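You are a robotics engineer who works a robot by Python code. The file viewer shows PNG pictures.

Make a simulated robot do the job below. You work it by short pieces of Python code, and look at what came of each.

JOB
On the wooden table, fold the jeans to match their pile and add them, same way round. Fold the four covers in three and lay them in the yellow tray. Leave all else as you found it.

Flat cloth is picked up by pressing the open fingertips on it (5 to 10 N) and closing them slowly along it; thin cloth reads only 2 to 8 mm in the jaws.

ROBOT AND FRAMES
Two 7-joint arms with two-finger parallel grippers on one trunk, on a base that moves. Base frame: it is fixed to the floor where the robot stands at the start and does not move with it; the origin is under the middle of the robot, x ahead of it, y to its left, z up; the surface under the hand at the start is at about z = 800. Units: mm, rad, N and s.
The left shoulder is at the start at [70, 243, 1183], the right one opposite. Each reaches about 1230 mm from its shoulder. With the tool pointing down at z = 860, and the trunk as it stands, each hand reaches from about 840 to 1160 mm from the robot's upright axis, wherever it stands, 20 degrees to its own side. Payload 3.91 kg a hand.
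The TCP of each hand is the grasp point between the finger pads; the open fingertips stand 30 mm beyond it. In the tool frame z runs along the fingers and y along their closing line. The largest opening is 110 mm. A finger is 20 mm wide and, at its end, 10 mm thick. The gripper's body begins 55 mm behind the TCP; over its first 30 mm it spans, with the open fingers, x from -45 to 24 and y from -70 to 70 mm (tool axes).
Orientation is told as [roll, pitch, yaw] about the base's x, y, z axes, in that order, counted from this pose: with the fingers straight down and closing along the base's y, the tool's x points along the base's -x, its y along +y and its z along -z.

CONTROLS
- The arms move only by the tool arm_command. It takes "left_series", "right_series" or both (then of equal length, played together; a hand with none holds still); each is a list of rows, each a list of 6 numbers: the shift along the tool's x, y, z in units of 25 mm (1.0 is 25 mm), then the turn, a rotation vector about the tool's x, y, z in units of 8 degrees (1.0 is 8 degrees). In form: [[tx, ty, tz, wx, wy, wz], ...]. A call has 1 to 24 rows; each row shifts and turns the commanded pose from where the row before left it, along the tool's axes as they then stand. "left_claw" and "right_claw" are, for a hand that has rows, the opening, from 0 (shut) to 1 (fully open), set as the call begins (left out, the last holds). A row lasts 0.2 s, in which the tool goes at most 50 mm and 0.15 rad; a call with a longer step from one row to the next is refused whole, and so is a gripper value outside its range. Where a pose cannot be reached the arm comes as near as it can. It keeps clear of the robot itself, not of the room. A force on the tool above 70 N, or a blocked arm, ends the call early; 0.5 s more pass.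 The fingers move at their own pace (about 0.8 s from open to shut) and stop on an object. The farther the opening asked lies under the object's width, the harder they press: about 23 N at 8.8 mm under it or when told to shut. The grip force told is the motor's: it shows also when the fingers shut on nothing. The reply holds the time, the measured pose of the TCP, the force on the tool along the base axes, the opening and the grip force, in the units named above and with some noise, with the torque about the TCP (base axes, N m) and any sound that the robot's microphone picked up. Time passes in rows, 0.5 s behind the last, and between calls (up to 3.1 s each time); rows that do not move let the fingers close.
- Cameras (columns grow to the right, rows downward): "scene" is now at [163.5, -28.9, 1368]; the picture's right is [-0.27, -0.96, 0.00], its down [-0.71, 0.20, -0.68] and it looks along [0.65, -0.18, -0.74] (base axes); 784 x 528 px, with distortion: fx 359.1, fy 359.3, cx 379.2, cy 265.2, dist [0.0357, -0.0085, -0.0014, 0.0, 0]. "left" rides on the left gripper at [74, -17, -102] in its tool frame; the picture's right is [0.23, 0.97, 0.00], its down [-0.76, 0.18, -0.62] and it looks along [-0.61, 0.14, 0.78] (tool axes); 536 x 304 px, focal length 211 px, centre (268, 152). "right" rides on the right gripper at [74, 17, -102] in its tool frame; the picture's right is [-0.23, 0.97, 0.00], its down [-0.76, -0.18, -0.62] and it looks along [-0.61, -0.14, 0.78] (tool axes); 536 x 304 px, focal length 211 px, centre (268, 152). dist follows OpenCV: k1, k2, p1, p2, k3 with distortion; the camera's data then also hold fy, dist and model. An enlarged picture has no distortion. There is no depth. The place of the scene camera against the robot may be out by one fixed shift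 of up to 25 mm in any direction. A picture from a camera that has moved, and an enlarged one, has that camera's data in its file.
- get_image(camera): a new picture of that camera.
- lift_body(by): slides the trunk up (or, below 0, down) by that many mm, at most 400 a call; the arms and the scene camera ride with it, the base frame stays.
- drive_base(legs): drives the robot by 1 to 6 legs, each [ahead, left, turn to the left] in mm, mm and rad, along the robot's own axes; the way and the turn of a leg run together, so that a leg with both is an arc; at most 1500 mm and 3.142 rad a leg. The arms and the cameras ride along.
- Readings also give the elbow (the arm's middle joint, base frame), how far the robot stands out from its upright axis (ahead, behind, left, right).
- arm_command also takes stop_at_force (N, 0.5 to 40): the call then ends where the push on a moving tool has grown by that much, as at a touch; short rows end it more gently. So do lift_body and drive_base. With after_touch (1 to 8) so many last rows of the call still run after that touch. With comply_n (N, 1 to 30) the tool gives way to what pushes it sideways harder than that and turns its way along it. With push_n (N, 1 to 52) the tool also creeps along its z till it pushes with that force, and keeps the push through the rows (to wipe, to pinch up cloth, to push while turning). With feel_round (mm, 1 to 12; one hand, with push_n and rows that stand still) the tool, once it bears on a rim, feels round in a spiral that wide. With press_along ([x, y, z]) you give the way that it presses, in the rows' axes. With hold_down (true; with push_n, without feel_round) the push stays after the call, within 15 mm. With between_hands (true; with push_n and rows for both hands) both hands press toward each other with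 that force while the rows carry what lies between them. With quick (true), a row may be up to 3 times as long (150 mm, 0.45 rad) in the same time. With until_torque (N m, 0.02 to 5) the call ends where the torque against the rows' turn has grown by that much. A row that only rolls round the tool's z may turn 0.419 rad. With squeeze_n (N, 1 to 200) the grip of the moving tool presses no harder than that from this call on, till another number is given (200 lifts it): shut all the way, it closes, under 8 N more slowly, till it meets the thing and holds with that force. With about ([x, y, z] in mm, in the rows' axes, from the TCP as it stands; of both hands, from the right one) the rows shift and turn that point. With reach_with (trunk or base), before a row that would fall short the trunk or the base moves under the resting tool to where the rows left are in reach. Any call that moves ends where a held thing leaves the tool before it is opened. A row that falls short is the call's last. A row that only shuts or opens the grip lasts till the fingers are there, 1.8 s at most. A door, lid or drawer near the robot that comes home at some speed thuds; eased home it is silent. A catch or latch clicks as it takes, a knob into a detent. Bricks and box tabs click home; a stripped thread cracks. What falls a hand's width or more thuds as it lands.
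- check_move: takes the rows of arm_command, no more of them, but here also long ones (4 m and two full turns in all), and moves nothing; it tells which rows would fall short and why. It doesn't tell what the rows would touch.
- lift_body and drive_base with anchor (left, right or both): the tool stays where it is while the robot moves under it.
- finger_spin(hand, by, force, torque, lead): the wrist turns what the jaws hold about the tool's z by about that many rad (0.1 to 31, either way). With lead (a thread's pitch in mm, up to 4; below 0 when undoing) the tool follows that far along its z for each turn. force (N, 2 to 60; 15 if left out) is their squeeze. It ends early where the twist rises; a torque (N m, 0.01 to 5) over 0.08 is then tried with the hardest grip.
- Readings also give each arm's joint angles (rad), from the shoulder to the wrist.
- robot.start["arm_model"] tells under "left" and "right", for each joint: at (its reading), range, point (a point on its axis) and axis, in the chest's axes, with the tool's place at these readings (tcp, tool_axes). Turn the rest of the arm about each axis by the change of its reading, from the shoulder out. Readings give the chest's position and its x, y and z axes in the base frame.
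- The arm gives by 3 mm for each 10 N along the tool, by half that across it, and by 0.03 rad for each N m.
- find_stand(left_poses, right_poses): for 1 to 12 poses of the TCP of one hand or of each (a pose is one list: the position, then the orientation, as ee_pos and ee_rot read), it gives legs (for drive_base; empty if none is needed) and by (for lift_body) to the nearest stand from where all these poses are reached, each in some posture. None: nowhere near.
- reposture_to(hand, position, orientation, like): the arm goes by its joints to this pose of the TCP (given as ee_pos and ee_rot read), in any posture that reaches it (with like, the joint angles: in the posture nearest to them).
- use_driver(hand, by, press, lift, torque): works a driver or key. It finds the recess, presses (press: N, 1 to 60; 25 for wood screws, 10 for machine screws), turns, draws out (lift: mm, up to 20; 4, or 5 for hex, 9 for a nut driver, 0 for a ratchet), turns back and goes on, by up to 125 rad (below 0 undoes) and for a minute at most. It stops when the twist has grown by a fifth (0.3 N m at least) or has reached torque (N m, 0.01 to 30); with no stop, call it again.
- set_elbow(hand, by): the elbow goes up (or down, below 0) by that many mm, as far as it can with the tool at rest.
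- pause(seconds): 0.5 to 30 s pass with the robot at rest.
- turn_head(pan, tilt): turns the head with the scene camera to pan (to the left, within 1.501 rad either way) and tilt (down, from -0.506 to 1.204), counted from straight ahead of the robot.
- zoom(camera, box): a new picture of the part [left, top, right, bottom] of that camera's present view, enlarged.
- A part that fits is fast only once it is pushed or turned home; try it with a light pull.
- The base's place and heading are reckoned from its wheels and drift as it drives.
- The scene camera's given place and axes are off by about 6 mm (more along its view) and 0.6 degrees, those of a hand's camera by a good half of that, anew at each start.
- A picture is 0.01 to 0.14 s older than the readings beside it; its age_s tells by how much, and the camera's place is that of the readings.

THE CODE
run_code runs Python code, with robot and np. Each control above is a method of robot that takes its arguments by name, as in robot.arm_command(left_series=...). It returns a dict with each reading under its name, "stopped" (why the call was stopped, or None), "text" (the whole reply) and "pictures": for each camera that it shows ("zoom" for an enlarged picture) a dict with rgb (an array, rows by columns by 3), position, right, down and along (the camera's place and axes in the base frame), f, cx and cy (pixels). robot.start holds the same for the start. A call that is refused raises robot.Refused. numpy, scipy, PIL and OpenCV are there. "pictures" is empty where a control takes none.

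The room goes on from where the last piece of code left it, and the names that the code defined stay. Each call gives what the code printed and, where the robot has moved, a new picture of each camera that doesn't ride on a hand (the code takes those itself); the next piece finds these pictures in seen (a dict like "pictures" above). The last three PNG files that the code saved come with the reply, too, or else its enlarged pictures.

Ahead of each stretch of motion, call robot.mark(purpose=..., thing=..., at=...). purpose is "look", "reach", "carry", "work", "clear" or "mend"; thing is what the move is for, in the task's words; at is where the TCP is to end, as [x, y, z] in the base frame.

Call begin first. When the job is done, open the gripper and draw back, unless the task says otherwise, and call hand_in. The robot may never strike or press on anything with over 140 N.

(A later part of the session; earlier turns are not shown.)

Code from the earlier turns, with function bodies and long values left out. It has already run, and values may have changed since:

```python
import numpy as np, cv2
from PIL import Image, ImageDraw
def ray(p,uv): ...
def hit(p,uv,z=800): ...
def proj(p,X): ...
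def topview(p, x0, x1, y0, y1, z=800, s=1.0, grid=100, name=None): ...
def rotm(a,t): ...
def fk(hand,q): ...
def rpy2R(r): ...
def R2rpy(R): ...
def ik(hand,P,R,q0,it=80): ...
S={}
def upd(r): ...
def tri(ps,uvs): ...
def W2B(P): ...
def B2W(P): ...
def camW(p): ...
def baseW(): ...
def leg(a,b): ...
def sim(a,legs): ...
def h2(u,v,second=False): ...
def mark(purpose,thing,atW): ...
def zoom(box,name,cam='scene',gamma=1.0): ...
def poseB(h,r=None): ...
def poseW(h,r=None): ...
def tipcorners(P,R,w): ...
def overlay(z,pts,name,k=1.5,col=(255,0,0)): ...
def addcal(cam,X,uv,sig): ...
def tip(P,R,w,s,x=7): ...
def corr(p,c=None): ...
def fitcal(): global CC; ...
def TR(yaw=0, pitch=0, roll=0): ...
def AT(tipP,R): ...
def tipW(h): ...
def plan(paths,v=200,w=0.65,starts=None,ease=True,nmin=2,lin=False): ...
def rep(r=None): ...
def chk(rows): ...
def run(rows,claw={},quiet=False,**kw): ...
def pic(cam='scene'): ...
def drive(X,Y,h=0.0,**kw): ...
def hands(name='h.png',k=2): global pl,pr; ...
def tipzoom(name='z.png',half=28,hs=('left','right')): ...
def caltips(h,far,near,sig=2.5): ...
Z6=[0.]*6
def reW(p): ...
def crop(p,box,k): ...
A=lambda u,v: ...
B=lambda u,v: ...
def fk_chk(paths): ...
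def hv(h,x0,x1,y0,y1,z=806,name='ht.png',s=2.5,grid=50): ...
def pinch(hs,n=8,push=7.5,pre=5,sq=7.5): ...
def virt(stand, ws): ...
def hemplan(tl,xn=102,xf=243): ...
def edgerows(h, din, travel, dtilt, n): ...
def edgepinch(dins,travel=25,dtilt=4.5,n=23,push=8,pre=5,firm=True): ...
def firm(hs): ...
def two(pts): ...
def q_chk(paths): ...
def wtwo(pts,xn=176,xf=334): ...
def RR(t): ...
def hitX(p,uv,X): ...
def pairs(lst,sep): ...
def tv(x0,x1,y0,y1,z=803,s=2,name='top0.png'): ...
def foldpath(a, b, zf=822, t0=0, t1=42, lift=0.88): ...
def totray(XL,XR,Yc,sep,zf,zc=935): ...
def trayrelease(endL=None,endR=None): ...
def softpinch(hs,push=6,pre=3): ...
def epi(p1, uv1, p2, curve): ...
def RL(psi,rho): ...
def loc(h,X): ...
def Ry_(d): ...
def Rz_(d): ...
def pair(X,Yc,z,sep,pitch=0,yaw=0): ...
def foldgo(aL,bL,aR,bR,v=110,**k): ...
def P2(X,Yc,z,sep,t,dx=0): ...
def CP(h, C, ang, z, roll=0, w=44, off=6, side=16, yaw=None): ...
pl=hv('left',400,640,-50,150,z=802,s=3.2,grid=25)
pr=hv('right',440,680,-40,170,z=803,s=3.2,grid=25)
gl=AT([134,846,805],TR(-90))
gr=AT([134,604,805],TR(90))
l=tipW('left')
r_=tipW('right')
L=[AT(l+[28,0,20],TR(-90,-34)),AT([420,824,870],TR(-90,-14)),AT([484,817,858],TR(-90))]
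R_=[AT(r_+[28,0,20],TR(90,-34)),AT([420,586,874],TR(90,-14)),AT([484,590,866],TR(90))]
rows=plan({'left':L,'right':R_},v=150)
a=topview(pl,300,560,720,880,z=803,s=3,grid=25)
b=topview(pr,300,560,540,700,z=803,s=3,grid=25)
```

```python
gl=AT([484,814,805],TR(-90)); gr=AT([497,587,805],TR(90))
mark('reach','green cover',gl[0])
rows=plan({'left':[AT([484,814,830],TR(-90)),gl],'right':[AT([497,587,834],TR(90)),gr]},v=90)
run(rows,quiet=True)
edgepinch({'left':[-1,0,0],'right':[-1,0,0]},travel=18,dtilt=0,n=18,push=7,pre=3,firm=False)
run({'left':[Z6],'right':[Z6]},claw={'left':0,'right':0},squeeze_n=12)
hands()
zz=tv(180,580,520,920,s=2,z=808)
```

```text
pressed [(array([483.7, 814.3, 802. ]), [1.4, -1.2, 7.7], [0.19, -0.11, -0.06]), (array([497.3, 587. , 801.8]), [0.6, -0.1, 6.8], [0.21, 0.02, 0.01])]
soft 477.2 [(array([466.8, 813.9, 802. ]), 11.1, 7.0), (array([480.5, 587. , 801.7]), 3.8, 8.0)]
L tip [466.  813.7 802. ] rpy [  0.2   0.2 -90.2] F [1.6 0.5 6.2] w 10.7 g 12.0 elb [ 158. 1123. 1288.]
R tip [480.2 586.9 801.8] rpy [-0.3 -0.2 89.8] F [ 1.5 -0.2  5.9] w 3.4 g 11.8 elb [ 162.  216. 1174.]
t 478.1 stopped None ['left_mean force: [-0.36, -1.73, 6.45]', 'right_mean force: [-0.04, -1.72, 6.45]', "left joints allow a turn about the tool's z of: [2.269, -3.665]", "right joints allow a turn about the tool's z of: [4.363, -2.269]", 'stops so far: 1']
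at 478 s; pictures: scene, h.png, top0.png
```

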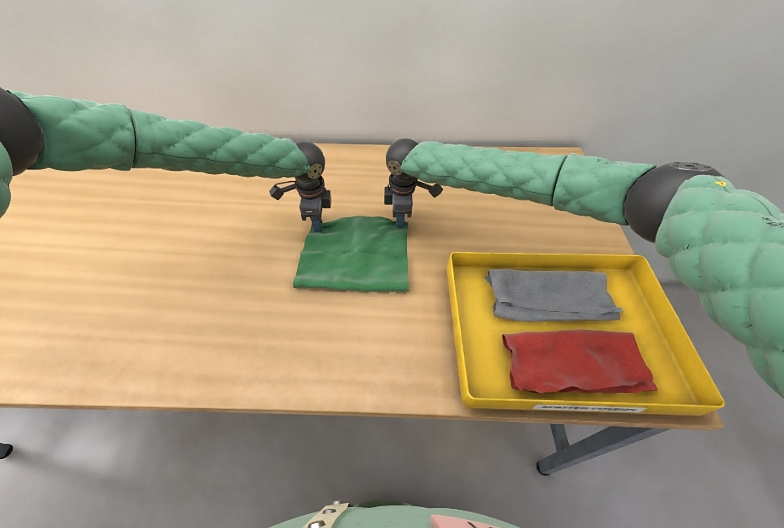

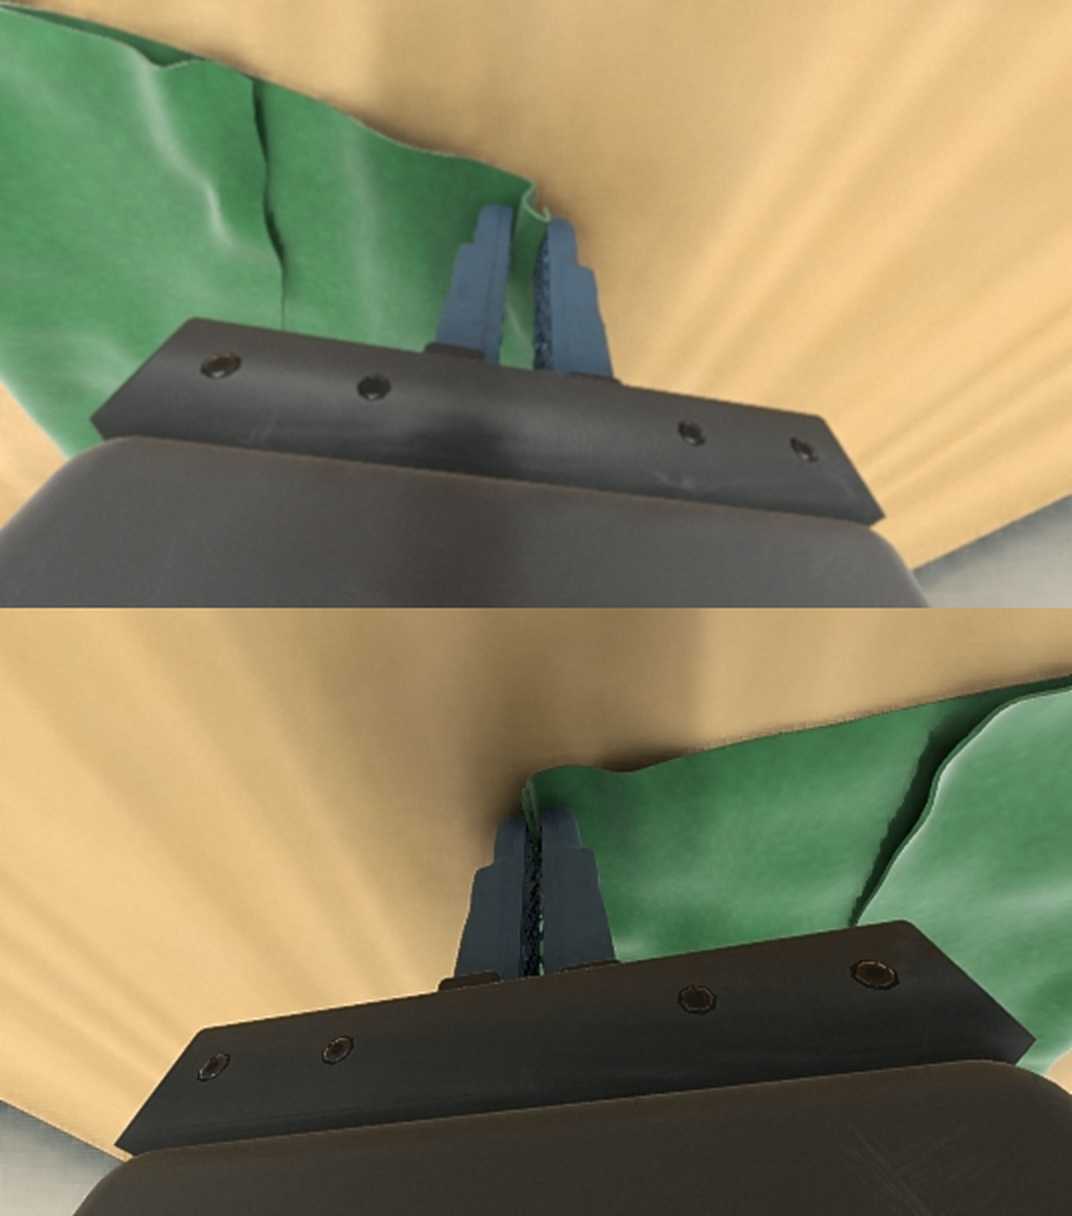

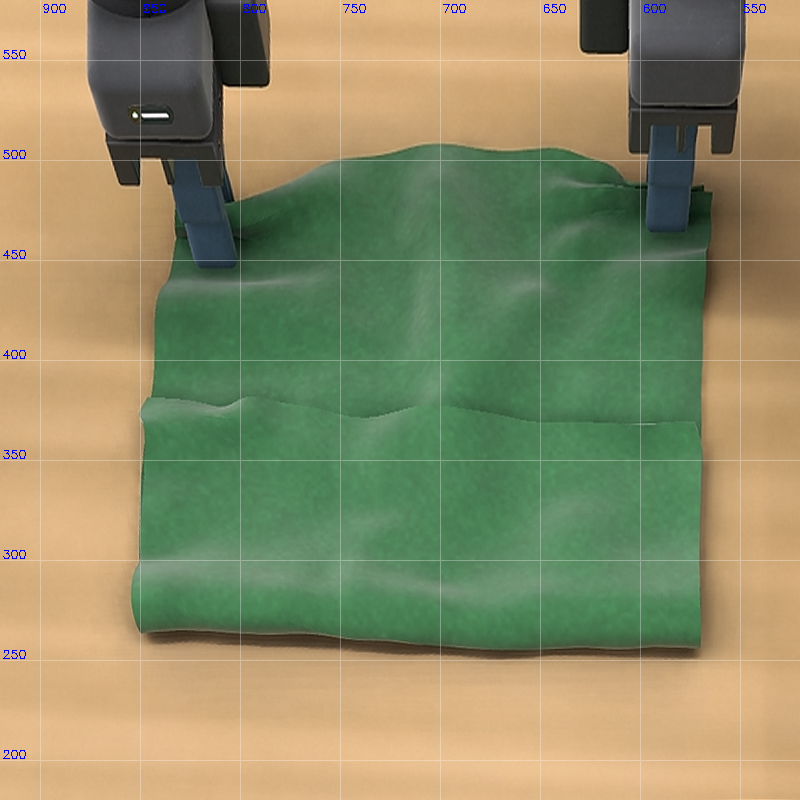

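```python
mark('work','green cover',AT([293,831,826],TR(-90,40))[0])
foldgo(tipW('left')[:2],(293,831),tipW('right')[:2],(283,592),zf=826,t1=40)
hands()
zz=tv(180,580,520,920,s=2,z=812)
```

```text
14 rows: every row is in reach
L tip [292.4 831.1 823. ] rpy [ 39.9  -0.2 -89.9] F [ 0.7 -0.8 -0.1] w 10.2 g 11.1 elb [  52. 1250. 1255.]
R tip [281.8 592.  823.7] rpy [-39.6   0.1  90.1] F [0.3 0.1 0.2] w 3.4 g 11.6 elb [  91.  111. 1137.]
t 481.3 stopped None ["left joints allow a turn about the tool's z of: [3.665, -4.538]", "right joints allow a turn about the tool's z of: [4.189, -3.84]", 'stops so far: 1']
at 482 s; pictures: scene, h.png, top0.png
```

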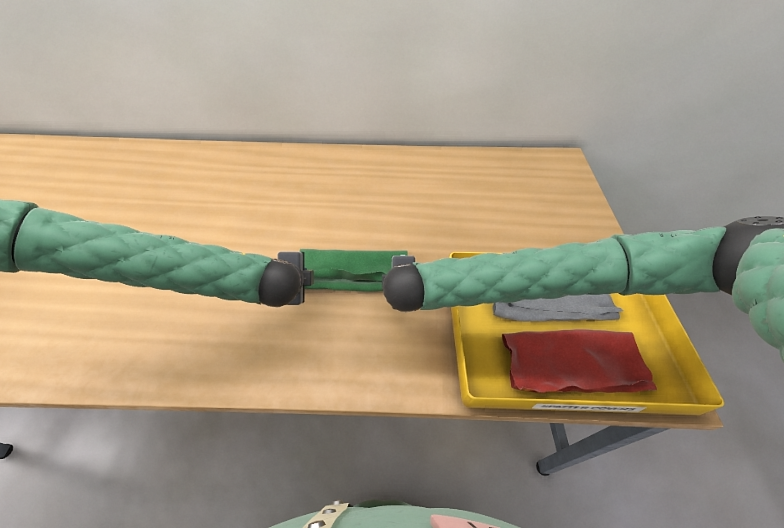

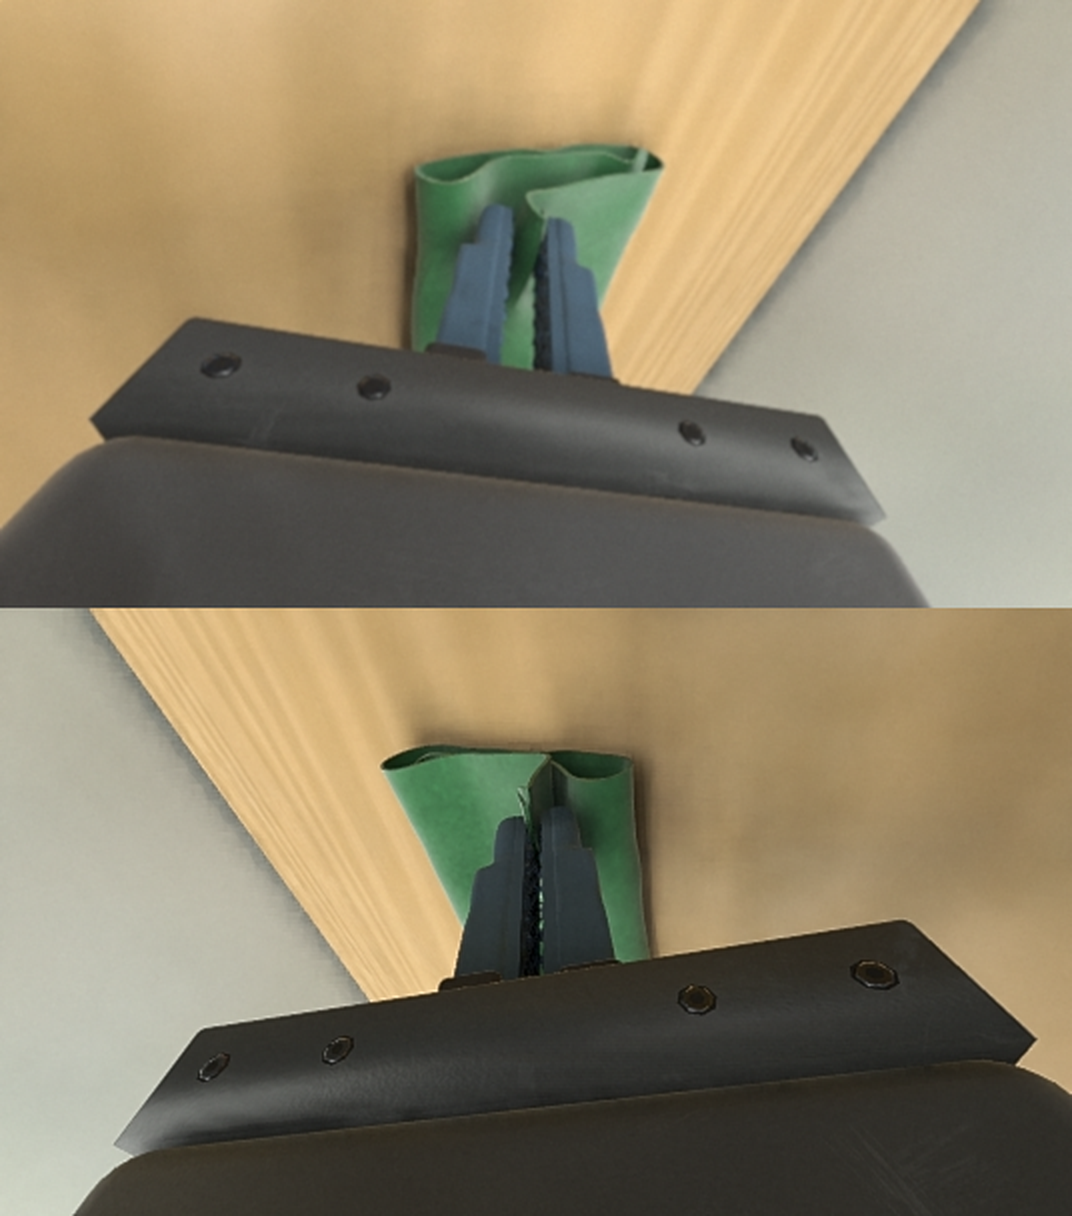

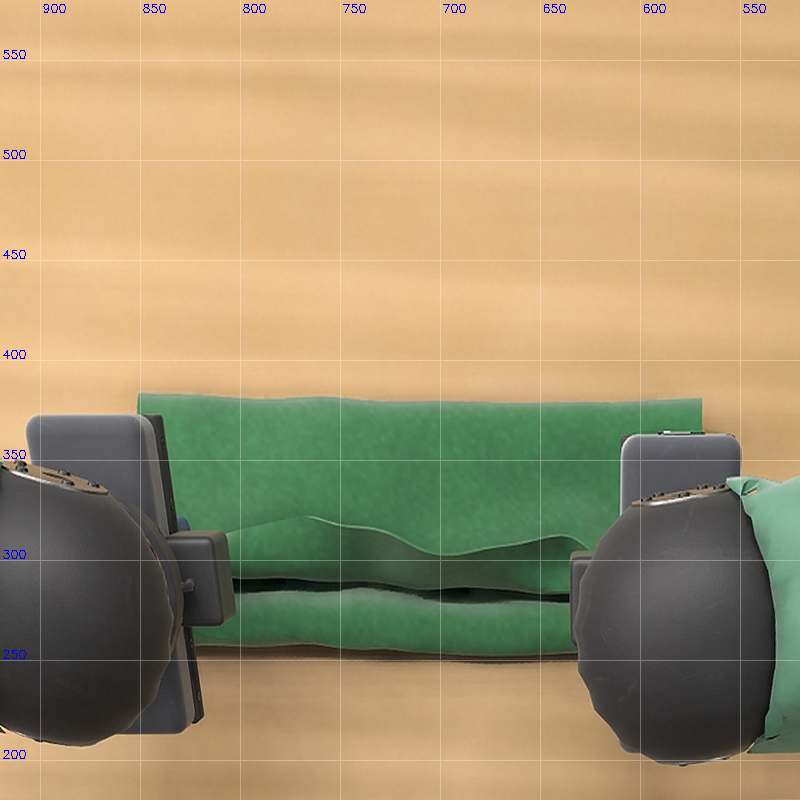

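```python
l=tipW('left'); r_=tipW('right')
mark('clear','green cover',[318,835,900])
L=[AT(l+[-9,0,12],TR(-90,38)),AT(l+[-26,3,42],TR(-85,30)),AT([292,838,885],TR(-40,12)),AT([316,834,866],TR(0,0,-4))]
R_=[AT(r_+[-9,0,12],TR(90,38)),AT(r_+[-26,-3,42],TR(85,30)),AT([288,584,885],TR(40,12)),AT([313,585,866],TR(0,0,4))]
rows=plan({'left':L,'right':R_},v=110,w=0.7)
if 'every row' in chk(rows):
    run({h:[Z6]+rows[h][:4] for h in rows},claw={'left':.26,'right':.22},quiet=True)
    mark('reach','green cover',L[-1][0])
    run({h:rows[h][4:] for h in rows},claw={'left':.46,'right':.46})
zz=tv(200,450,520,900,s=2.5,z=812)
hands()
a=topview(pl,220,420,760,910,z=808,s=3,grid=25); b=topview(pr,220,420,520,670,z=808,s=3,grid=25)
Image.fromarray(np.hstack([a,b])).save('ht.png')
```

```text
15 rows: every row is in reach
L tip [316.  833.7 866.1] rpy [-4.1  0.2 -0. ] F [-0.5  0.2 -0.1] w 50.2 g 0.1 elb [  55. 1247. 1260.]
R tip [312.5 584.8 865.8] rpy [ 3.9 -0.3  0.1] F [0.1 0.3 0. ] w 50.4 g 0.0 elb [  58.  131. 1074.]
t 486.1 stopped None ["left joints allow a turn about the tool's z of: [4.014, -1.92]", "right joints allow a turn about the tool's z of: [2.443, -4.363]", 'stops so far: 1']
at 486 s; pictures: scene, top0.png, h.png, ht.png
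```

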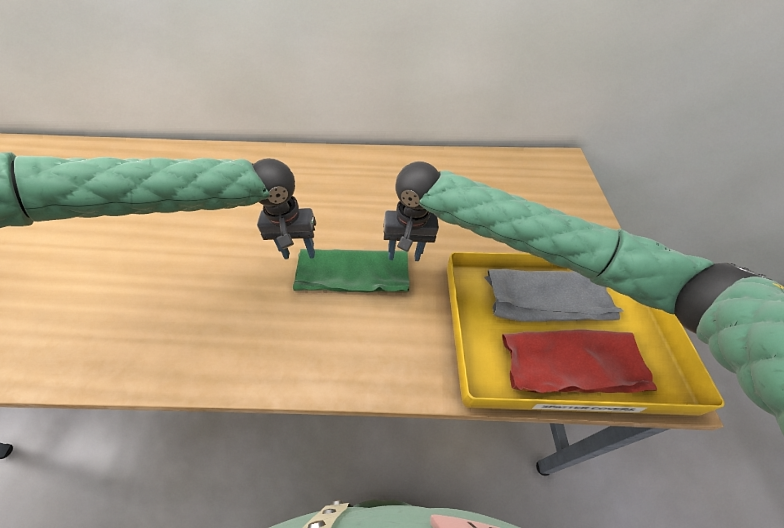

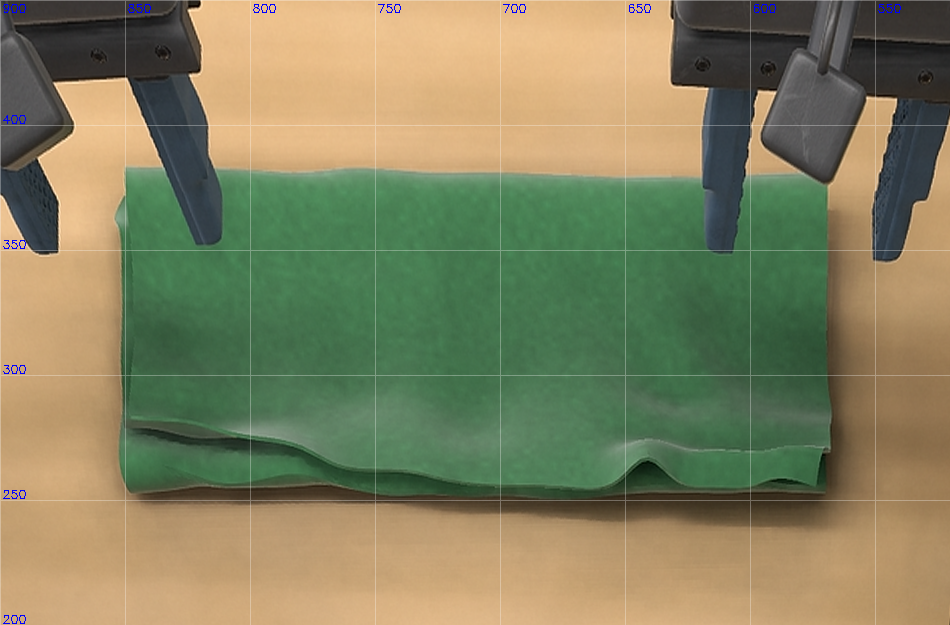

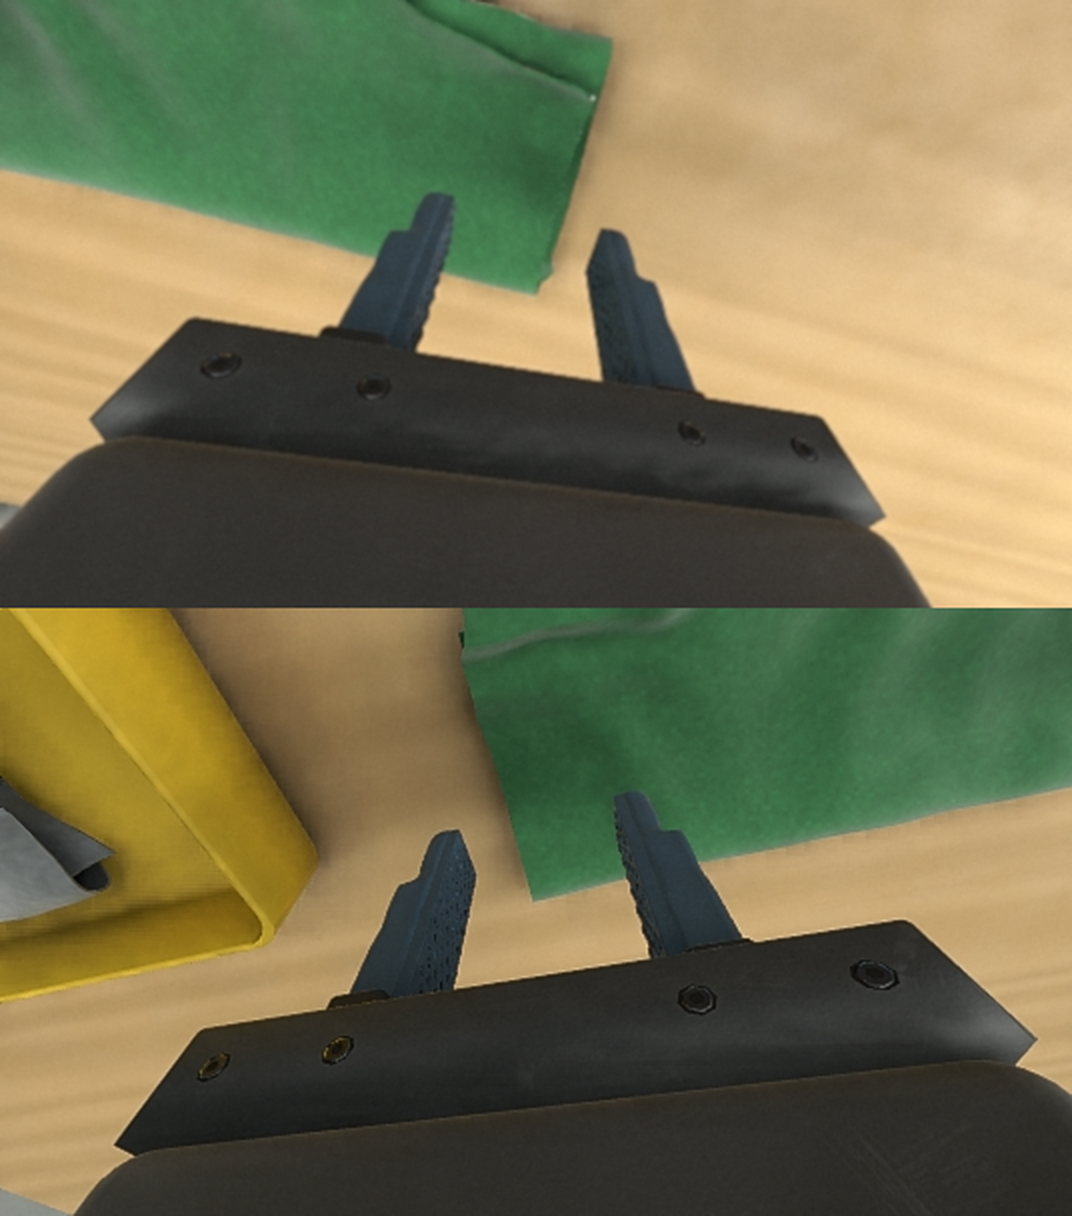

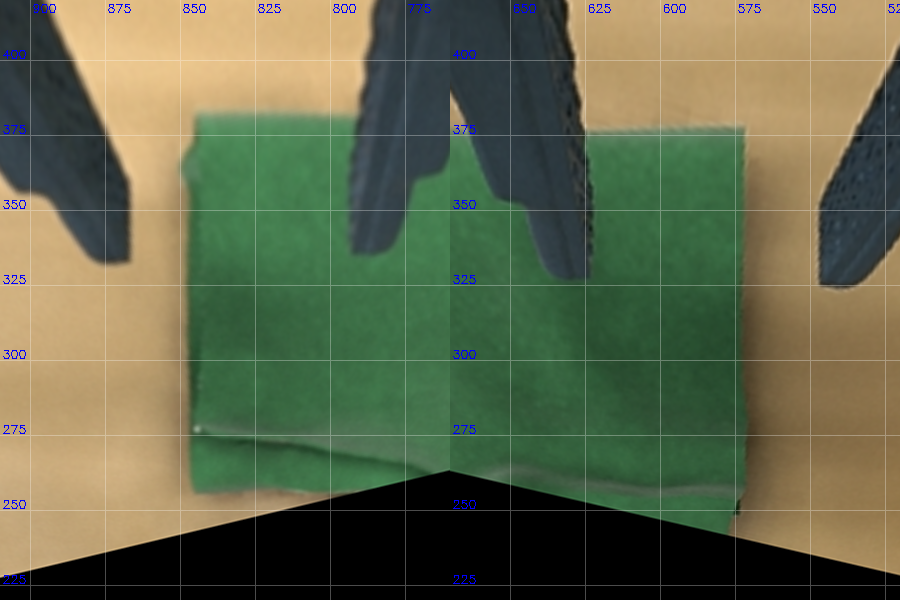

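```python
zt=tv(-60,400,-40,520,z=815,s=1.7)
gl=AT([319,830,808],TR(0,0,-4)); gr=AT([311,589,808],TR(0,0,4))
mark('reach','green cover',gl[0])
rows=plan({'left':[AT([319,832,835],TR(0,0,-4)),gl],'right':[AT([311,588,835],TR(0,0,4)),gr]},v=90)
run(rows)
edgepinch({'left':[0,-1,0],'right':[0,1,0]},travel=20,dtilt=5,n=19,push=7,pre=4,firm=False)
run({'left':[Z6],'right':[Z6]},claw={'left':0,'right':0},squeeze_n=12)
if S['left_width']>3 and S['right_width']>3:
    l=tipW('left'); r_=tipW('right')
    mark('carry','green cover',AT([l[0]-8,l[1]-10,905],TR(0,0,-25))[0])
    rows=plan({'left':[AT(l+[0,1,35],TR(0,0,-14)),AT([l[0]-8,l[1]-8,905],TR(0,0,-25))],'right':[AT(r_+[0,-1,37],TR(0,0,14)),AT([r_[0]-4,r_[1]-14,905],TR(0,0,25))]},v=110)
    if 'every row' in chk(rows): run(rows)
hands()
z1=corr(zoom([260,190,460,320],'z1.png',gamma=0.8))
```

```text
L tip [319.4 830.4 808. ] rpy [-3.6 -0.3 -0.1] F [-0.3  0.   0. ] w 50.2 g 0.1 elb [  60. 1232. 1230.]
R tip [311.3 588.9 807.5] rpy [ 4.1 -0.1 -0.1] F [-0.1 -0.   0.7] w 50.4 g 0.0 elb [  48.  141. 1055.]
t 487.6 stopped None ["left joints allow a turn about the tool's z of: [4.014, -2.094]", "right joints allow a turn about the tool's z of: [2.618, -4.363]", 'stops so far: 1']
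pressed [(array([319.3, 830. , 802.3]), [1.0, 0.4, 8.9], [0.05, -0.28, -0.02]), (array([311. , 589.6, 802.4]), [-0.2, -0.6, 7.7], [0.1, 0.29, 0.02])]
soft 492.9 [(array([319.7, 812.5, 802.7]), 14.2, 5.2), (array([311.1, 610.2, 802.8]), 14.5, 5.9)]
L tip [319.5 809.5 802.6] rpy [-8.8 -0.3 -0. ] F [-0.   0.6  6.3] w 8.2 g 11.6 elb [  56. 1229. 1217.]
R tip [310.9 609.9 803.9] rpy [ 9.3  0.  -0. ] F [-0.6 -2.1  8.1] w 9.9 g 9.0 elb [  42.  147. 1044.]
t 493.7 stopped None ['left_mean force: [2.04, -0.03, 6.11]', 'right_mean force: [-1.76, 0.97, 8.48]', "left joints allow a turn about the tool's z of: [4.014, -2.094]", "right joints allow a turn about the tool's z of: [2.618, -4.189]", 'stops so far: 1']
6 rows: every row is in reach
L tip [312.1 802.3 902.6] rpy [-25.    0.1   0.1] F [-0.6 -0.2 -0.3] w 7.3 g 17.6 elb [  11. 1280. 1243.]
R tip [307.9 595.9 902. ] rpy [24.7  0.  -0.1] F [ 0.   0.3 -0.1] w 4.0 g 10.2 elb [  16.   92. 1060.]
t 495.6 stopped None ["left joints allow a turn about the tool's z of: [3.84, -2.094]", "right joints allow a turn about the tool's z of: [2.618, -4.014]", 'stops so far: 1']
at 496 s; pictures: scene, top0.png, h.png, z1.png
```

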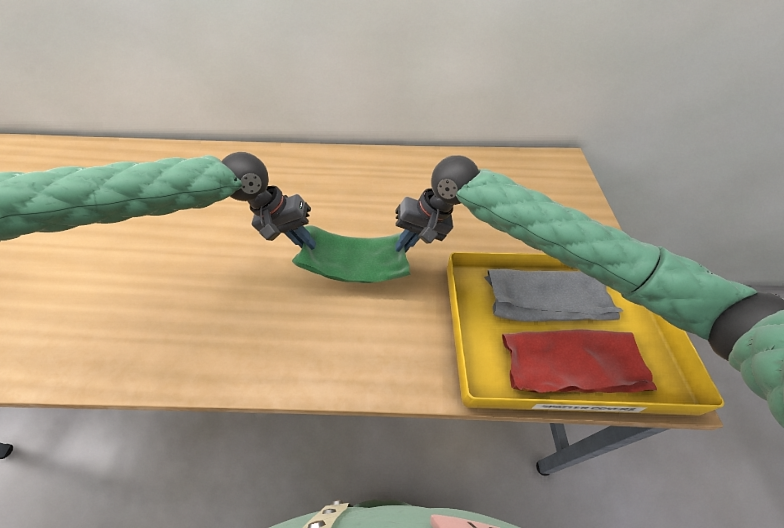

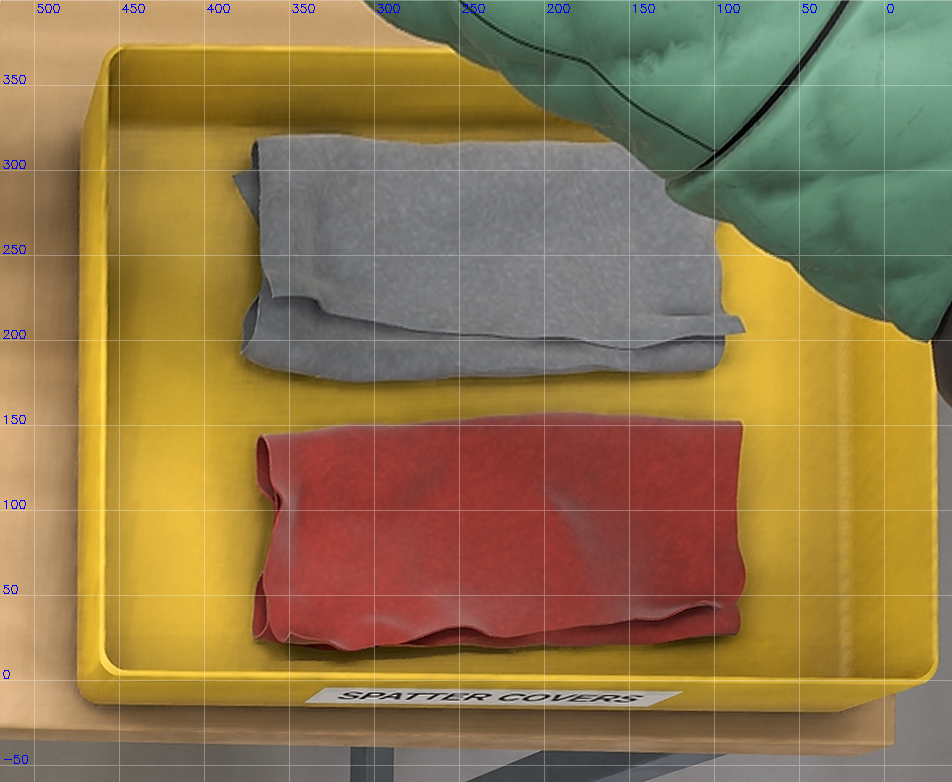

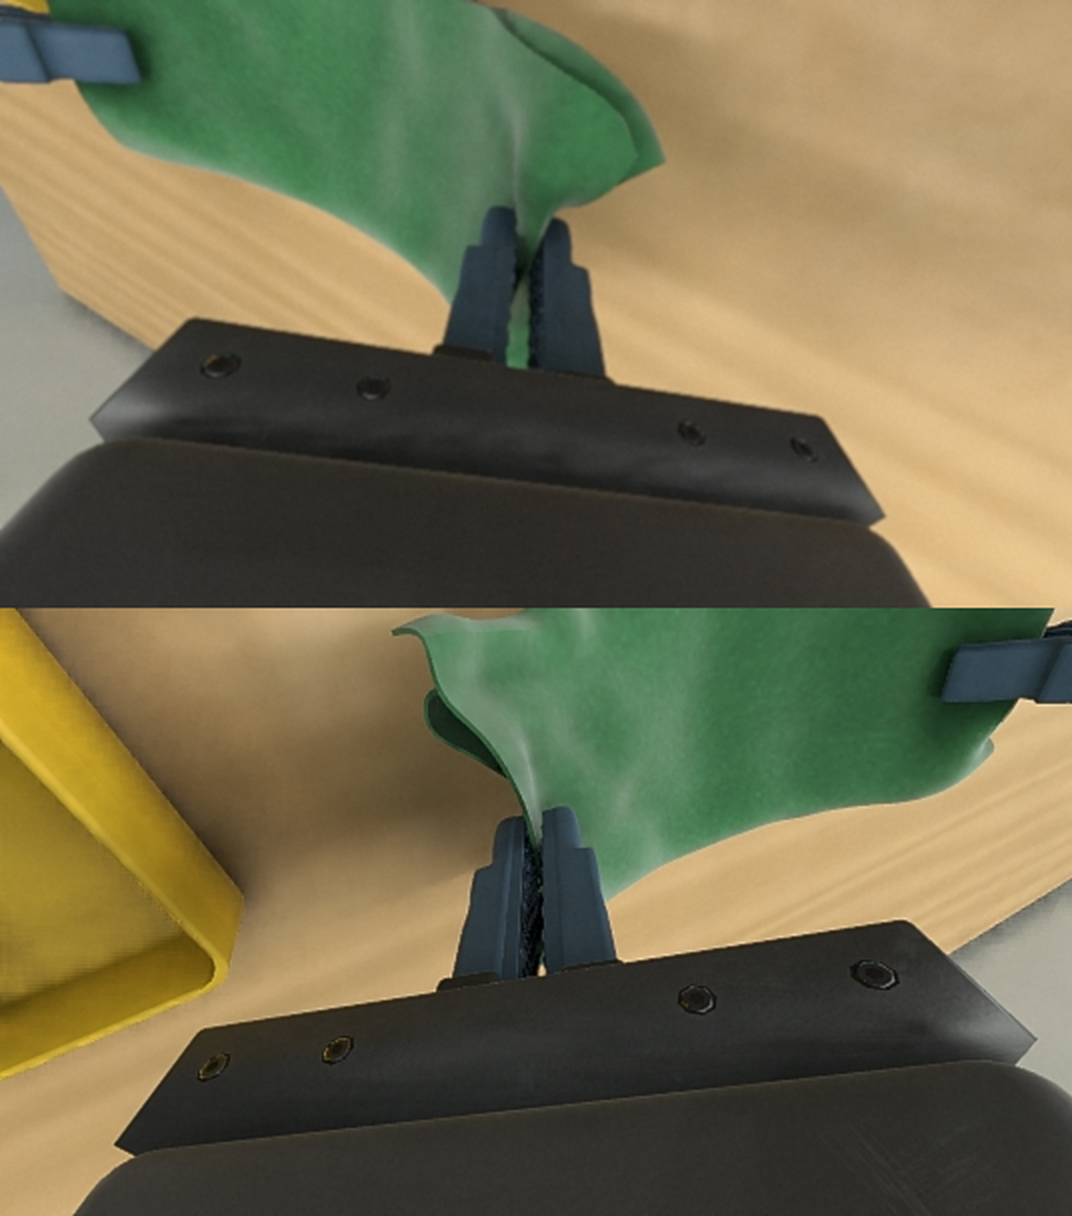

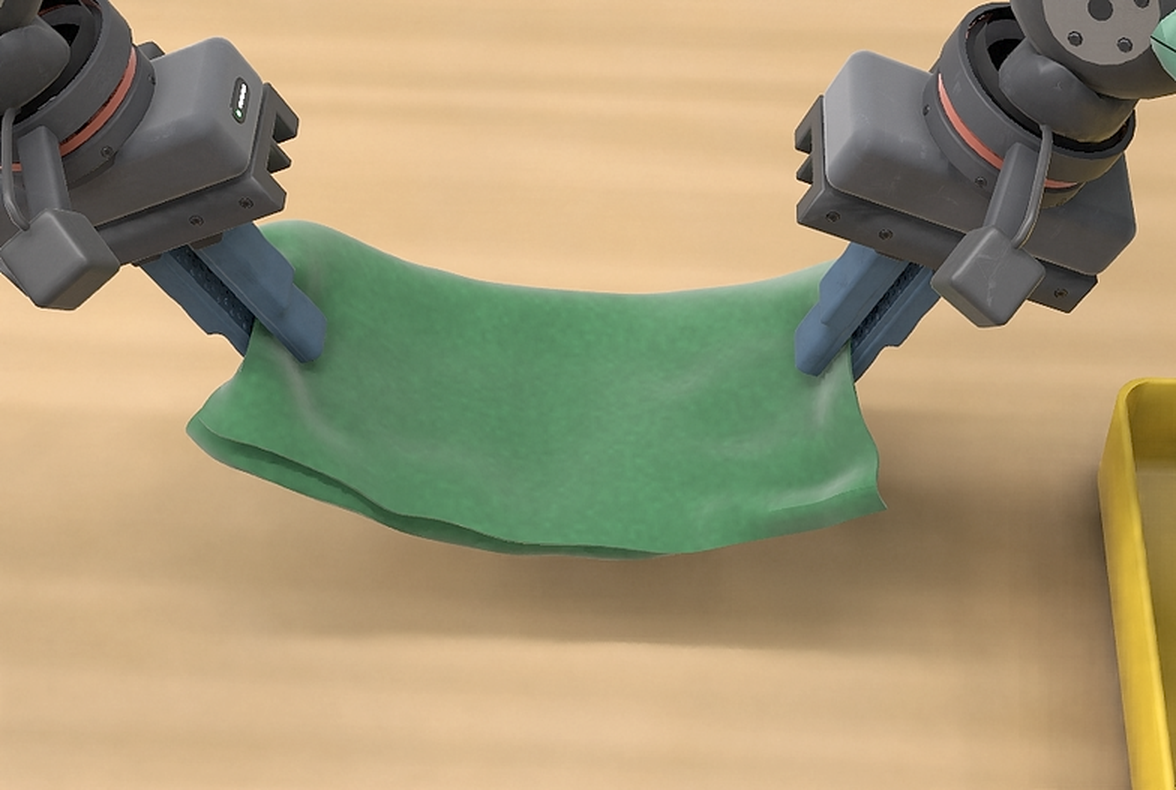

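```python
ps=[P2(292,560,940,210,25,1),P2(255,300,940,210,25),P2(247,232,900,210,26)]
mark('carry','green cover',P2(246,230,836,210,28)[0][0])
rows=plan({'left':[p[0] for p in ps],'right':[p[1] for p in ps]},v=190)
if 'every row' in chk(rows): run(rows)
if S['right_elbow'][2]>1040 and S['left_elbow'][2]>1030 and not S['stopped']:
    p=P2(246,230,836,210,28)
    run(plan({'left':[p[0]],'right':[p[1]]},v=110))
hands()
zt=tv(-60,400,-40,520,z=820,s=1.7)
```

```text
14 rows: every row is in reach
L tip [246.8 335.9 899.2] rpy [-25.8   0.    0.1] F [-0.7 -0.1 -0.2] w 7.3 g 18.3 elb [ 183.  931. 1166.]
R tip [248.1 126.2 897.6] rpy [26.1  0.  -0.1] F [-0.   0.6  0.1] w 4.0 g 10.8 elb [-211. -134. 1244.]
t 499.5 stopped None ["left joints allow a turn about the tool's z of: [4.538, -2.094]", "right joints allow a turn about the tool's z of: [2.618, -3.142]", 'stops so far: 1']
L tip [246.1 336.  836.1] rpy [-28.   -0.3  -0. ] F [-0.4  0.2  0. ] w 7.2 g 17.4 elb [ 165.  930. 1131.]
R tip [245.6 125.2 835.8] rpy [28.   0.1  0.1] F [0.1 0.  0.5] w 4.0 g 10.1 elb [-207. -123. 1214.]
t 500.8 stopped None ["left joints allow a turn about the tool's z of: [4.712, -2.094]", "right joints allow a turn about the tool's z of: [2.793, -3.142]", 'stops so far: 1']
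at 501 s; pictures: scene, h.png, top0.png
```

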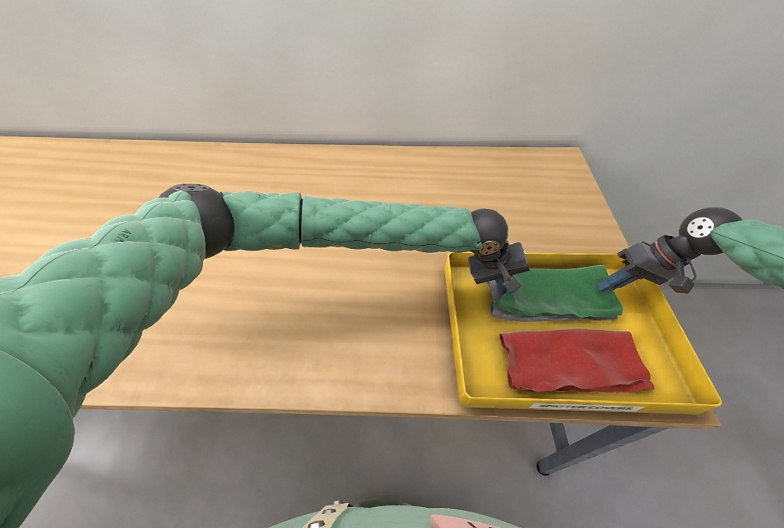

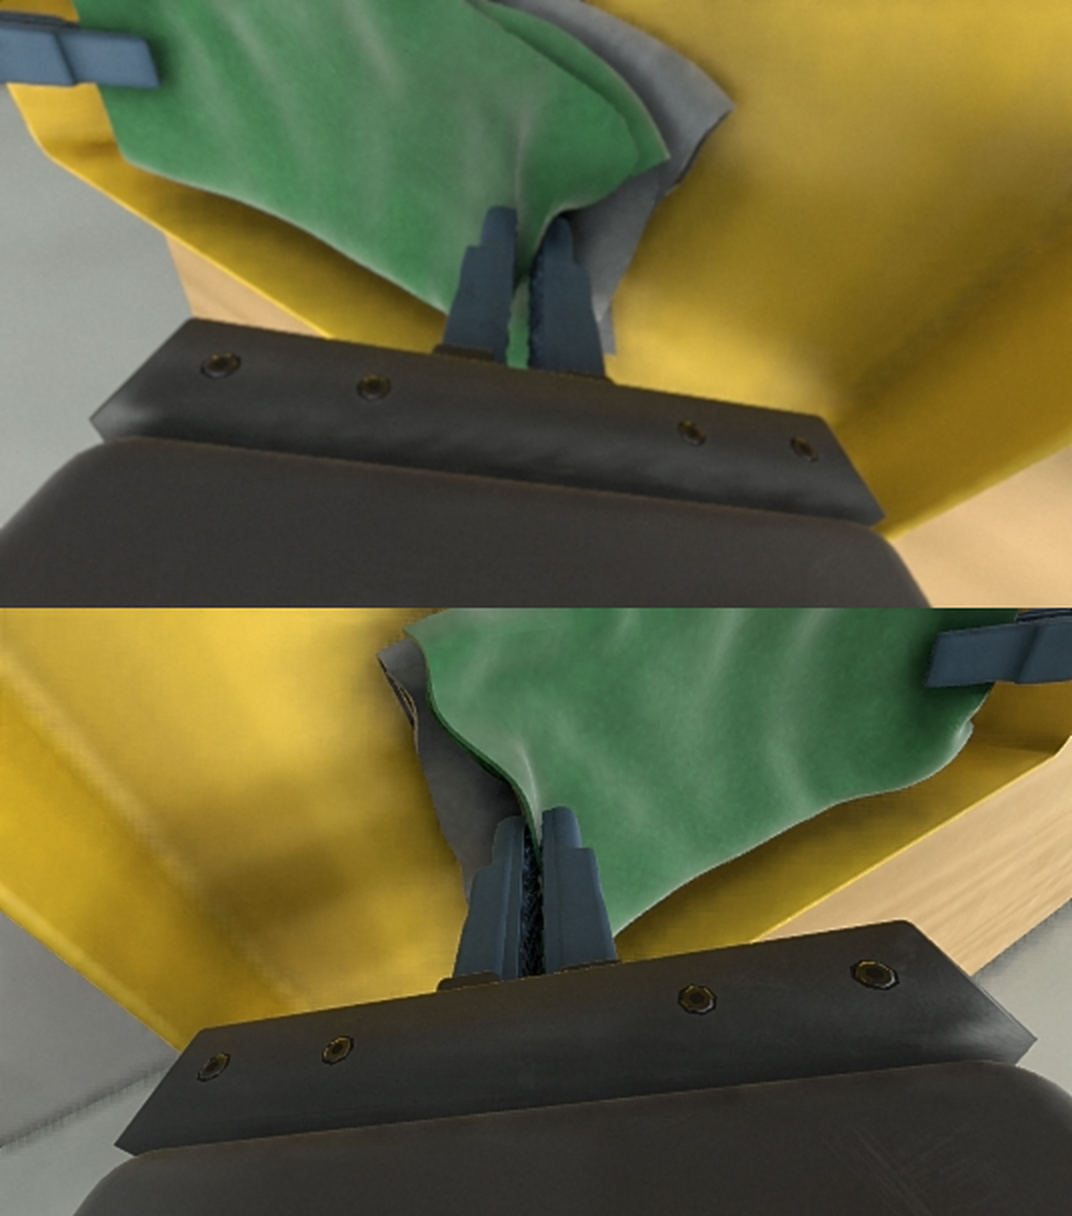

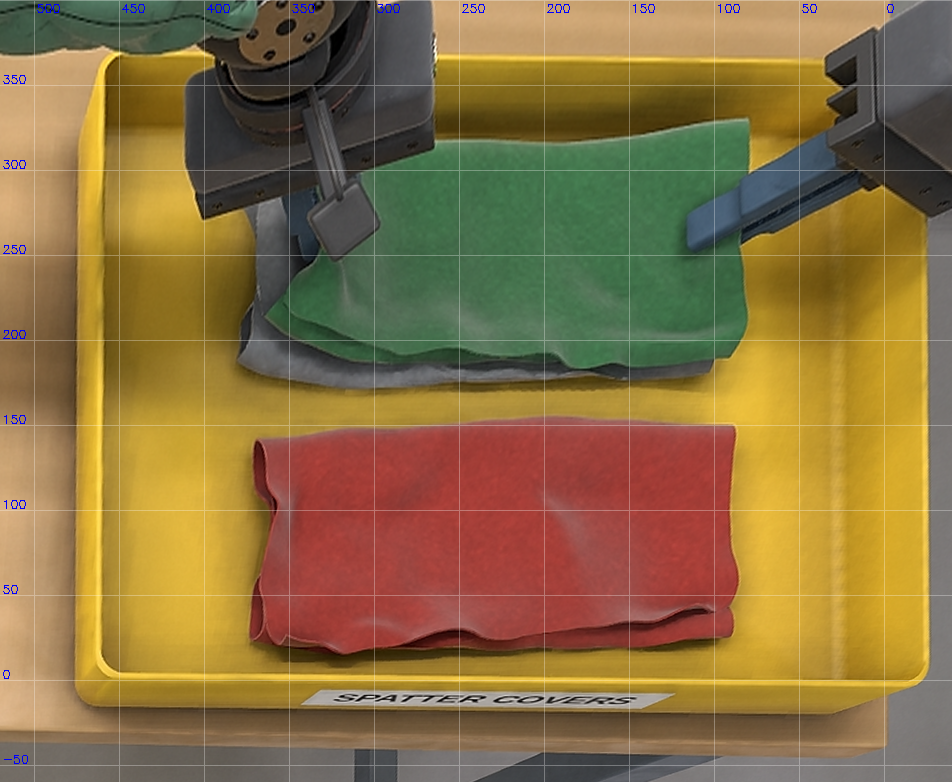

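```python
l=tipW('left'); r_=tipW('right')
L=[AT(l+[0,30,20],TR(0,0,-28)),AT(l+[5,55,80],TR(0,0,-22)),AT([330,640,1010],TR(-10,0,-10)),AT([380,940,1030],TR(-20,0,-5))]
R_=[AT(r_+[0,-28,20],TR(0,0,28)),AT(r_+[5,-40,85],TR(0,0,22)),AT([330,230,1020],TR(20,0,12)),AT([380,480,1030],TR(40,0,5))]
mark('clear','green cover',L[-1][0])
rows=plan({'left':L,'right':R_},v=230,w=0.7)
if 'every row' in chk(rows):
    run({'left':[Z6],'right':[Z6]},claw={'left':.27,'right':.27},quiet=True)
    run(rows)
zt=tv(-60,400,-40,520,z=820,s=1.7)
z1=corr(zoom([470,240,700,420],'z1.png',gamma=0.8))
```

```text
16 rows: every row is in reach
L tip [ 382.1  940.4 1028.5] rpy [ -5.1  -1.5 -20.1] F [-0.2  0.2  0.1] w 29.2 g 0.1 elb [  13. 1300. 1338.]
R tip [ 378.8  481.4 1031.8] rpy [ 3.8 -3.2 39.7] F [0.1 0.3 0.1] w 30.0 g 0.0 elb [  71.   70. 1154.]
t 506.1 stopped None ["left joints allow a turn about the tool's z of: [3.316, -2.443]", "right joints allow a turn about the tool's z of: [2.793, -3.316]", 'stops so far: 1']
at 506 s; pictures: scene, top0.png, z1.png
```

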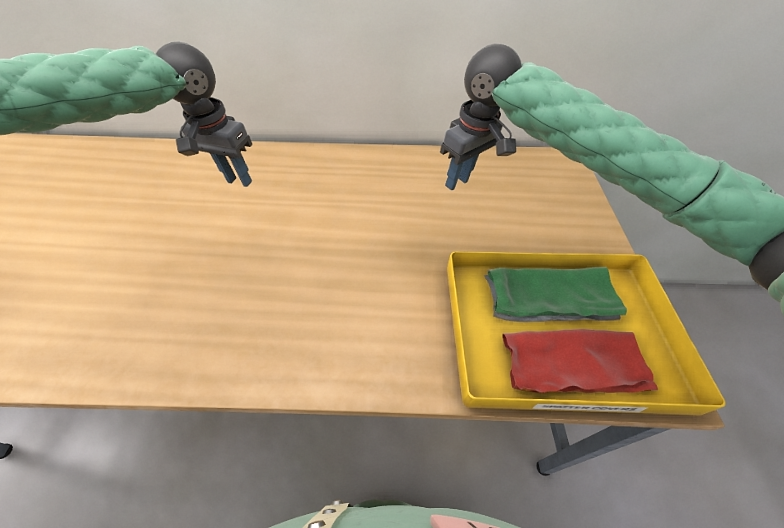

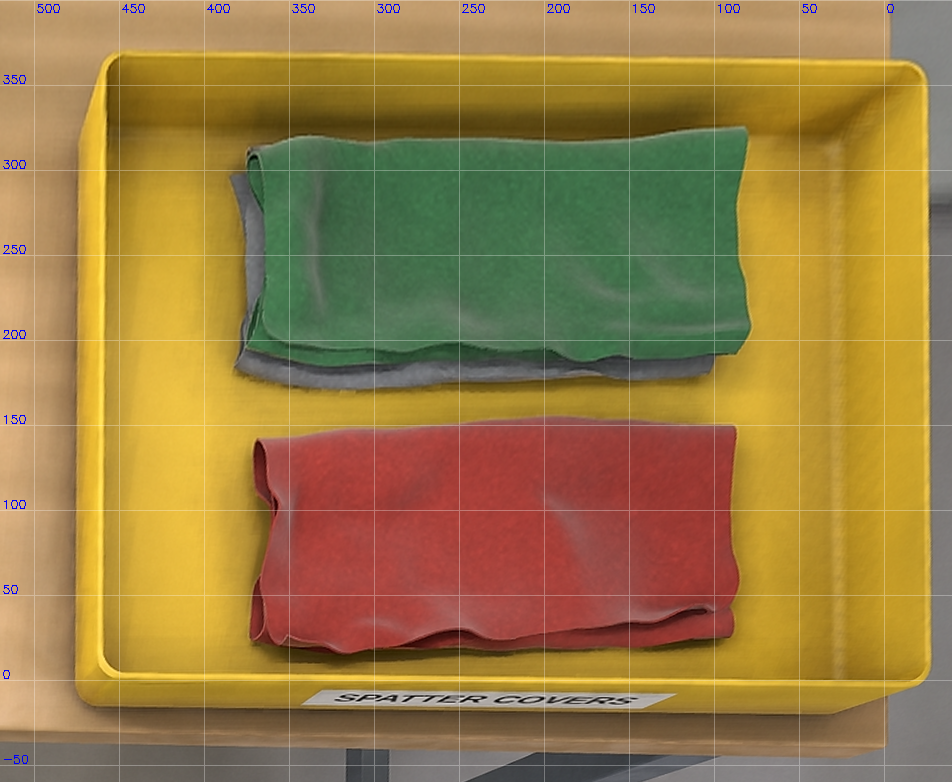

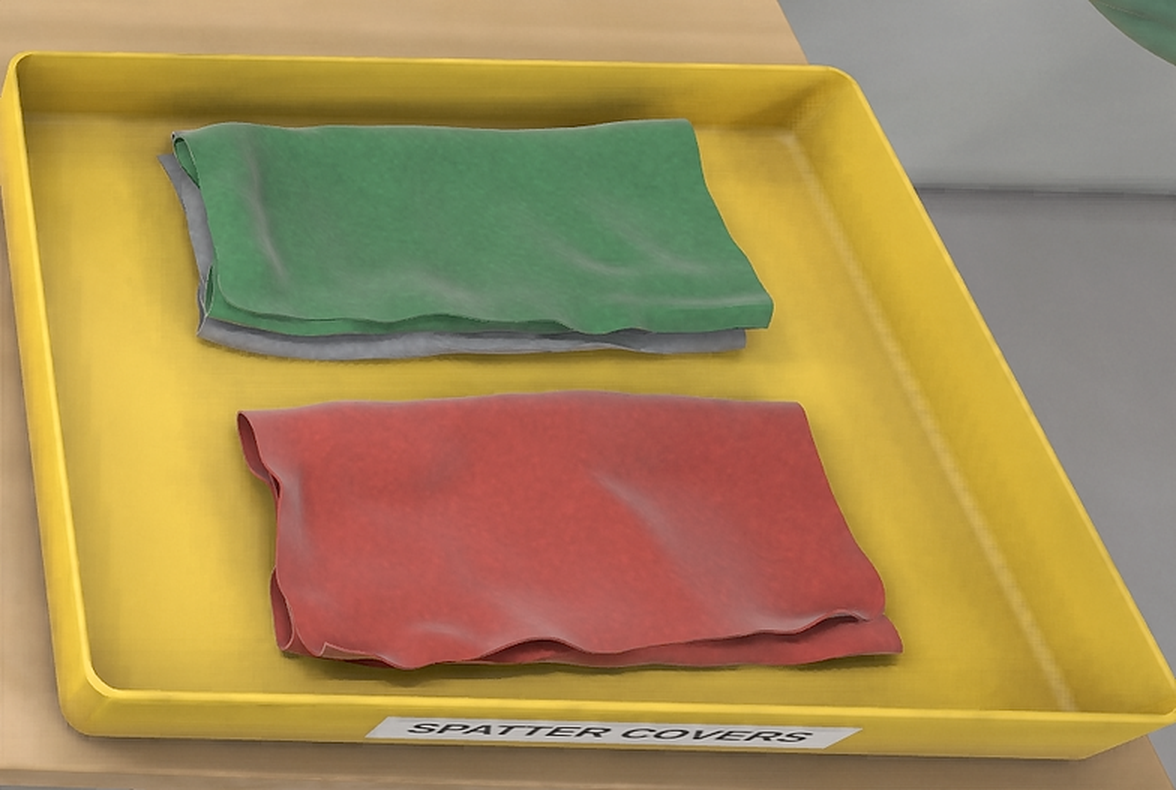

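```python
mark('reach','orange cover',[560,1950,1050])
drive(-400,1685,0.12)
print(tipW('left').round(),tipW('right').round(),S['left_elbow'],S['right_elbow'])
q=pic(); c=proj(q,[[450,1800,800],[450,2120,800],[740,1800,850],[740,2120,850]]); print(c.round())
zo=corr(zoom([int(c[:,0].min()),int(c[:,1].min()),int(c[:,0].max()),int(c[:,1].max())],'z1.png',gamma=0.8))
topview(zo,430,770,1790,2130,z=805,s=2.5,grid=50,name='top0.png')
hands()
```

```text
base [-4.050710e+02  1.681328e+03  1.090000e-01] None ['stops so far: 1']
[ 321. 2073. 1029.] [ 367. 1616. 1031.] [2839.0, -65.0, 1338.0] [1610.0, 7.0, 1154.0]
[[376. 224.]
 [265. 214.]
 [387. 146.]
 [288. 138.]]
at 513 s; pictures: scene, z1.png, top0.png, h.png
```

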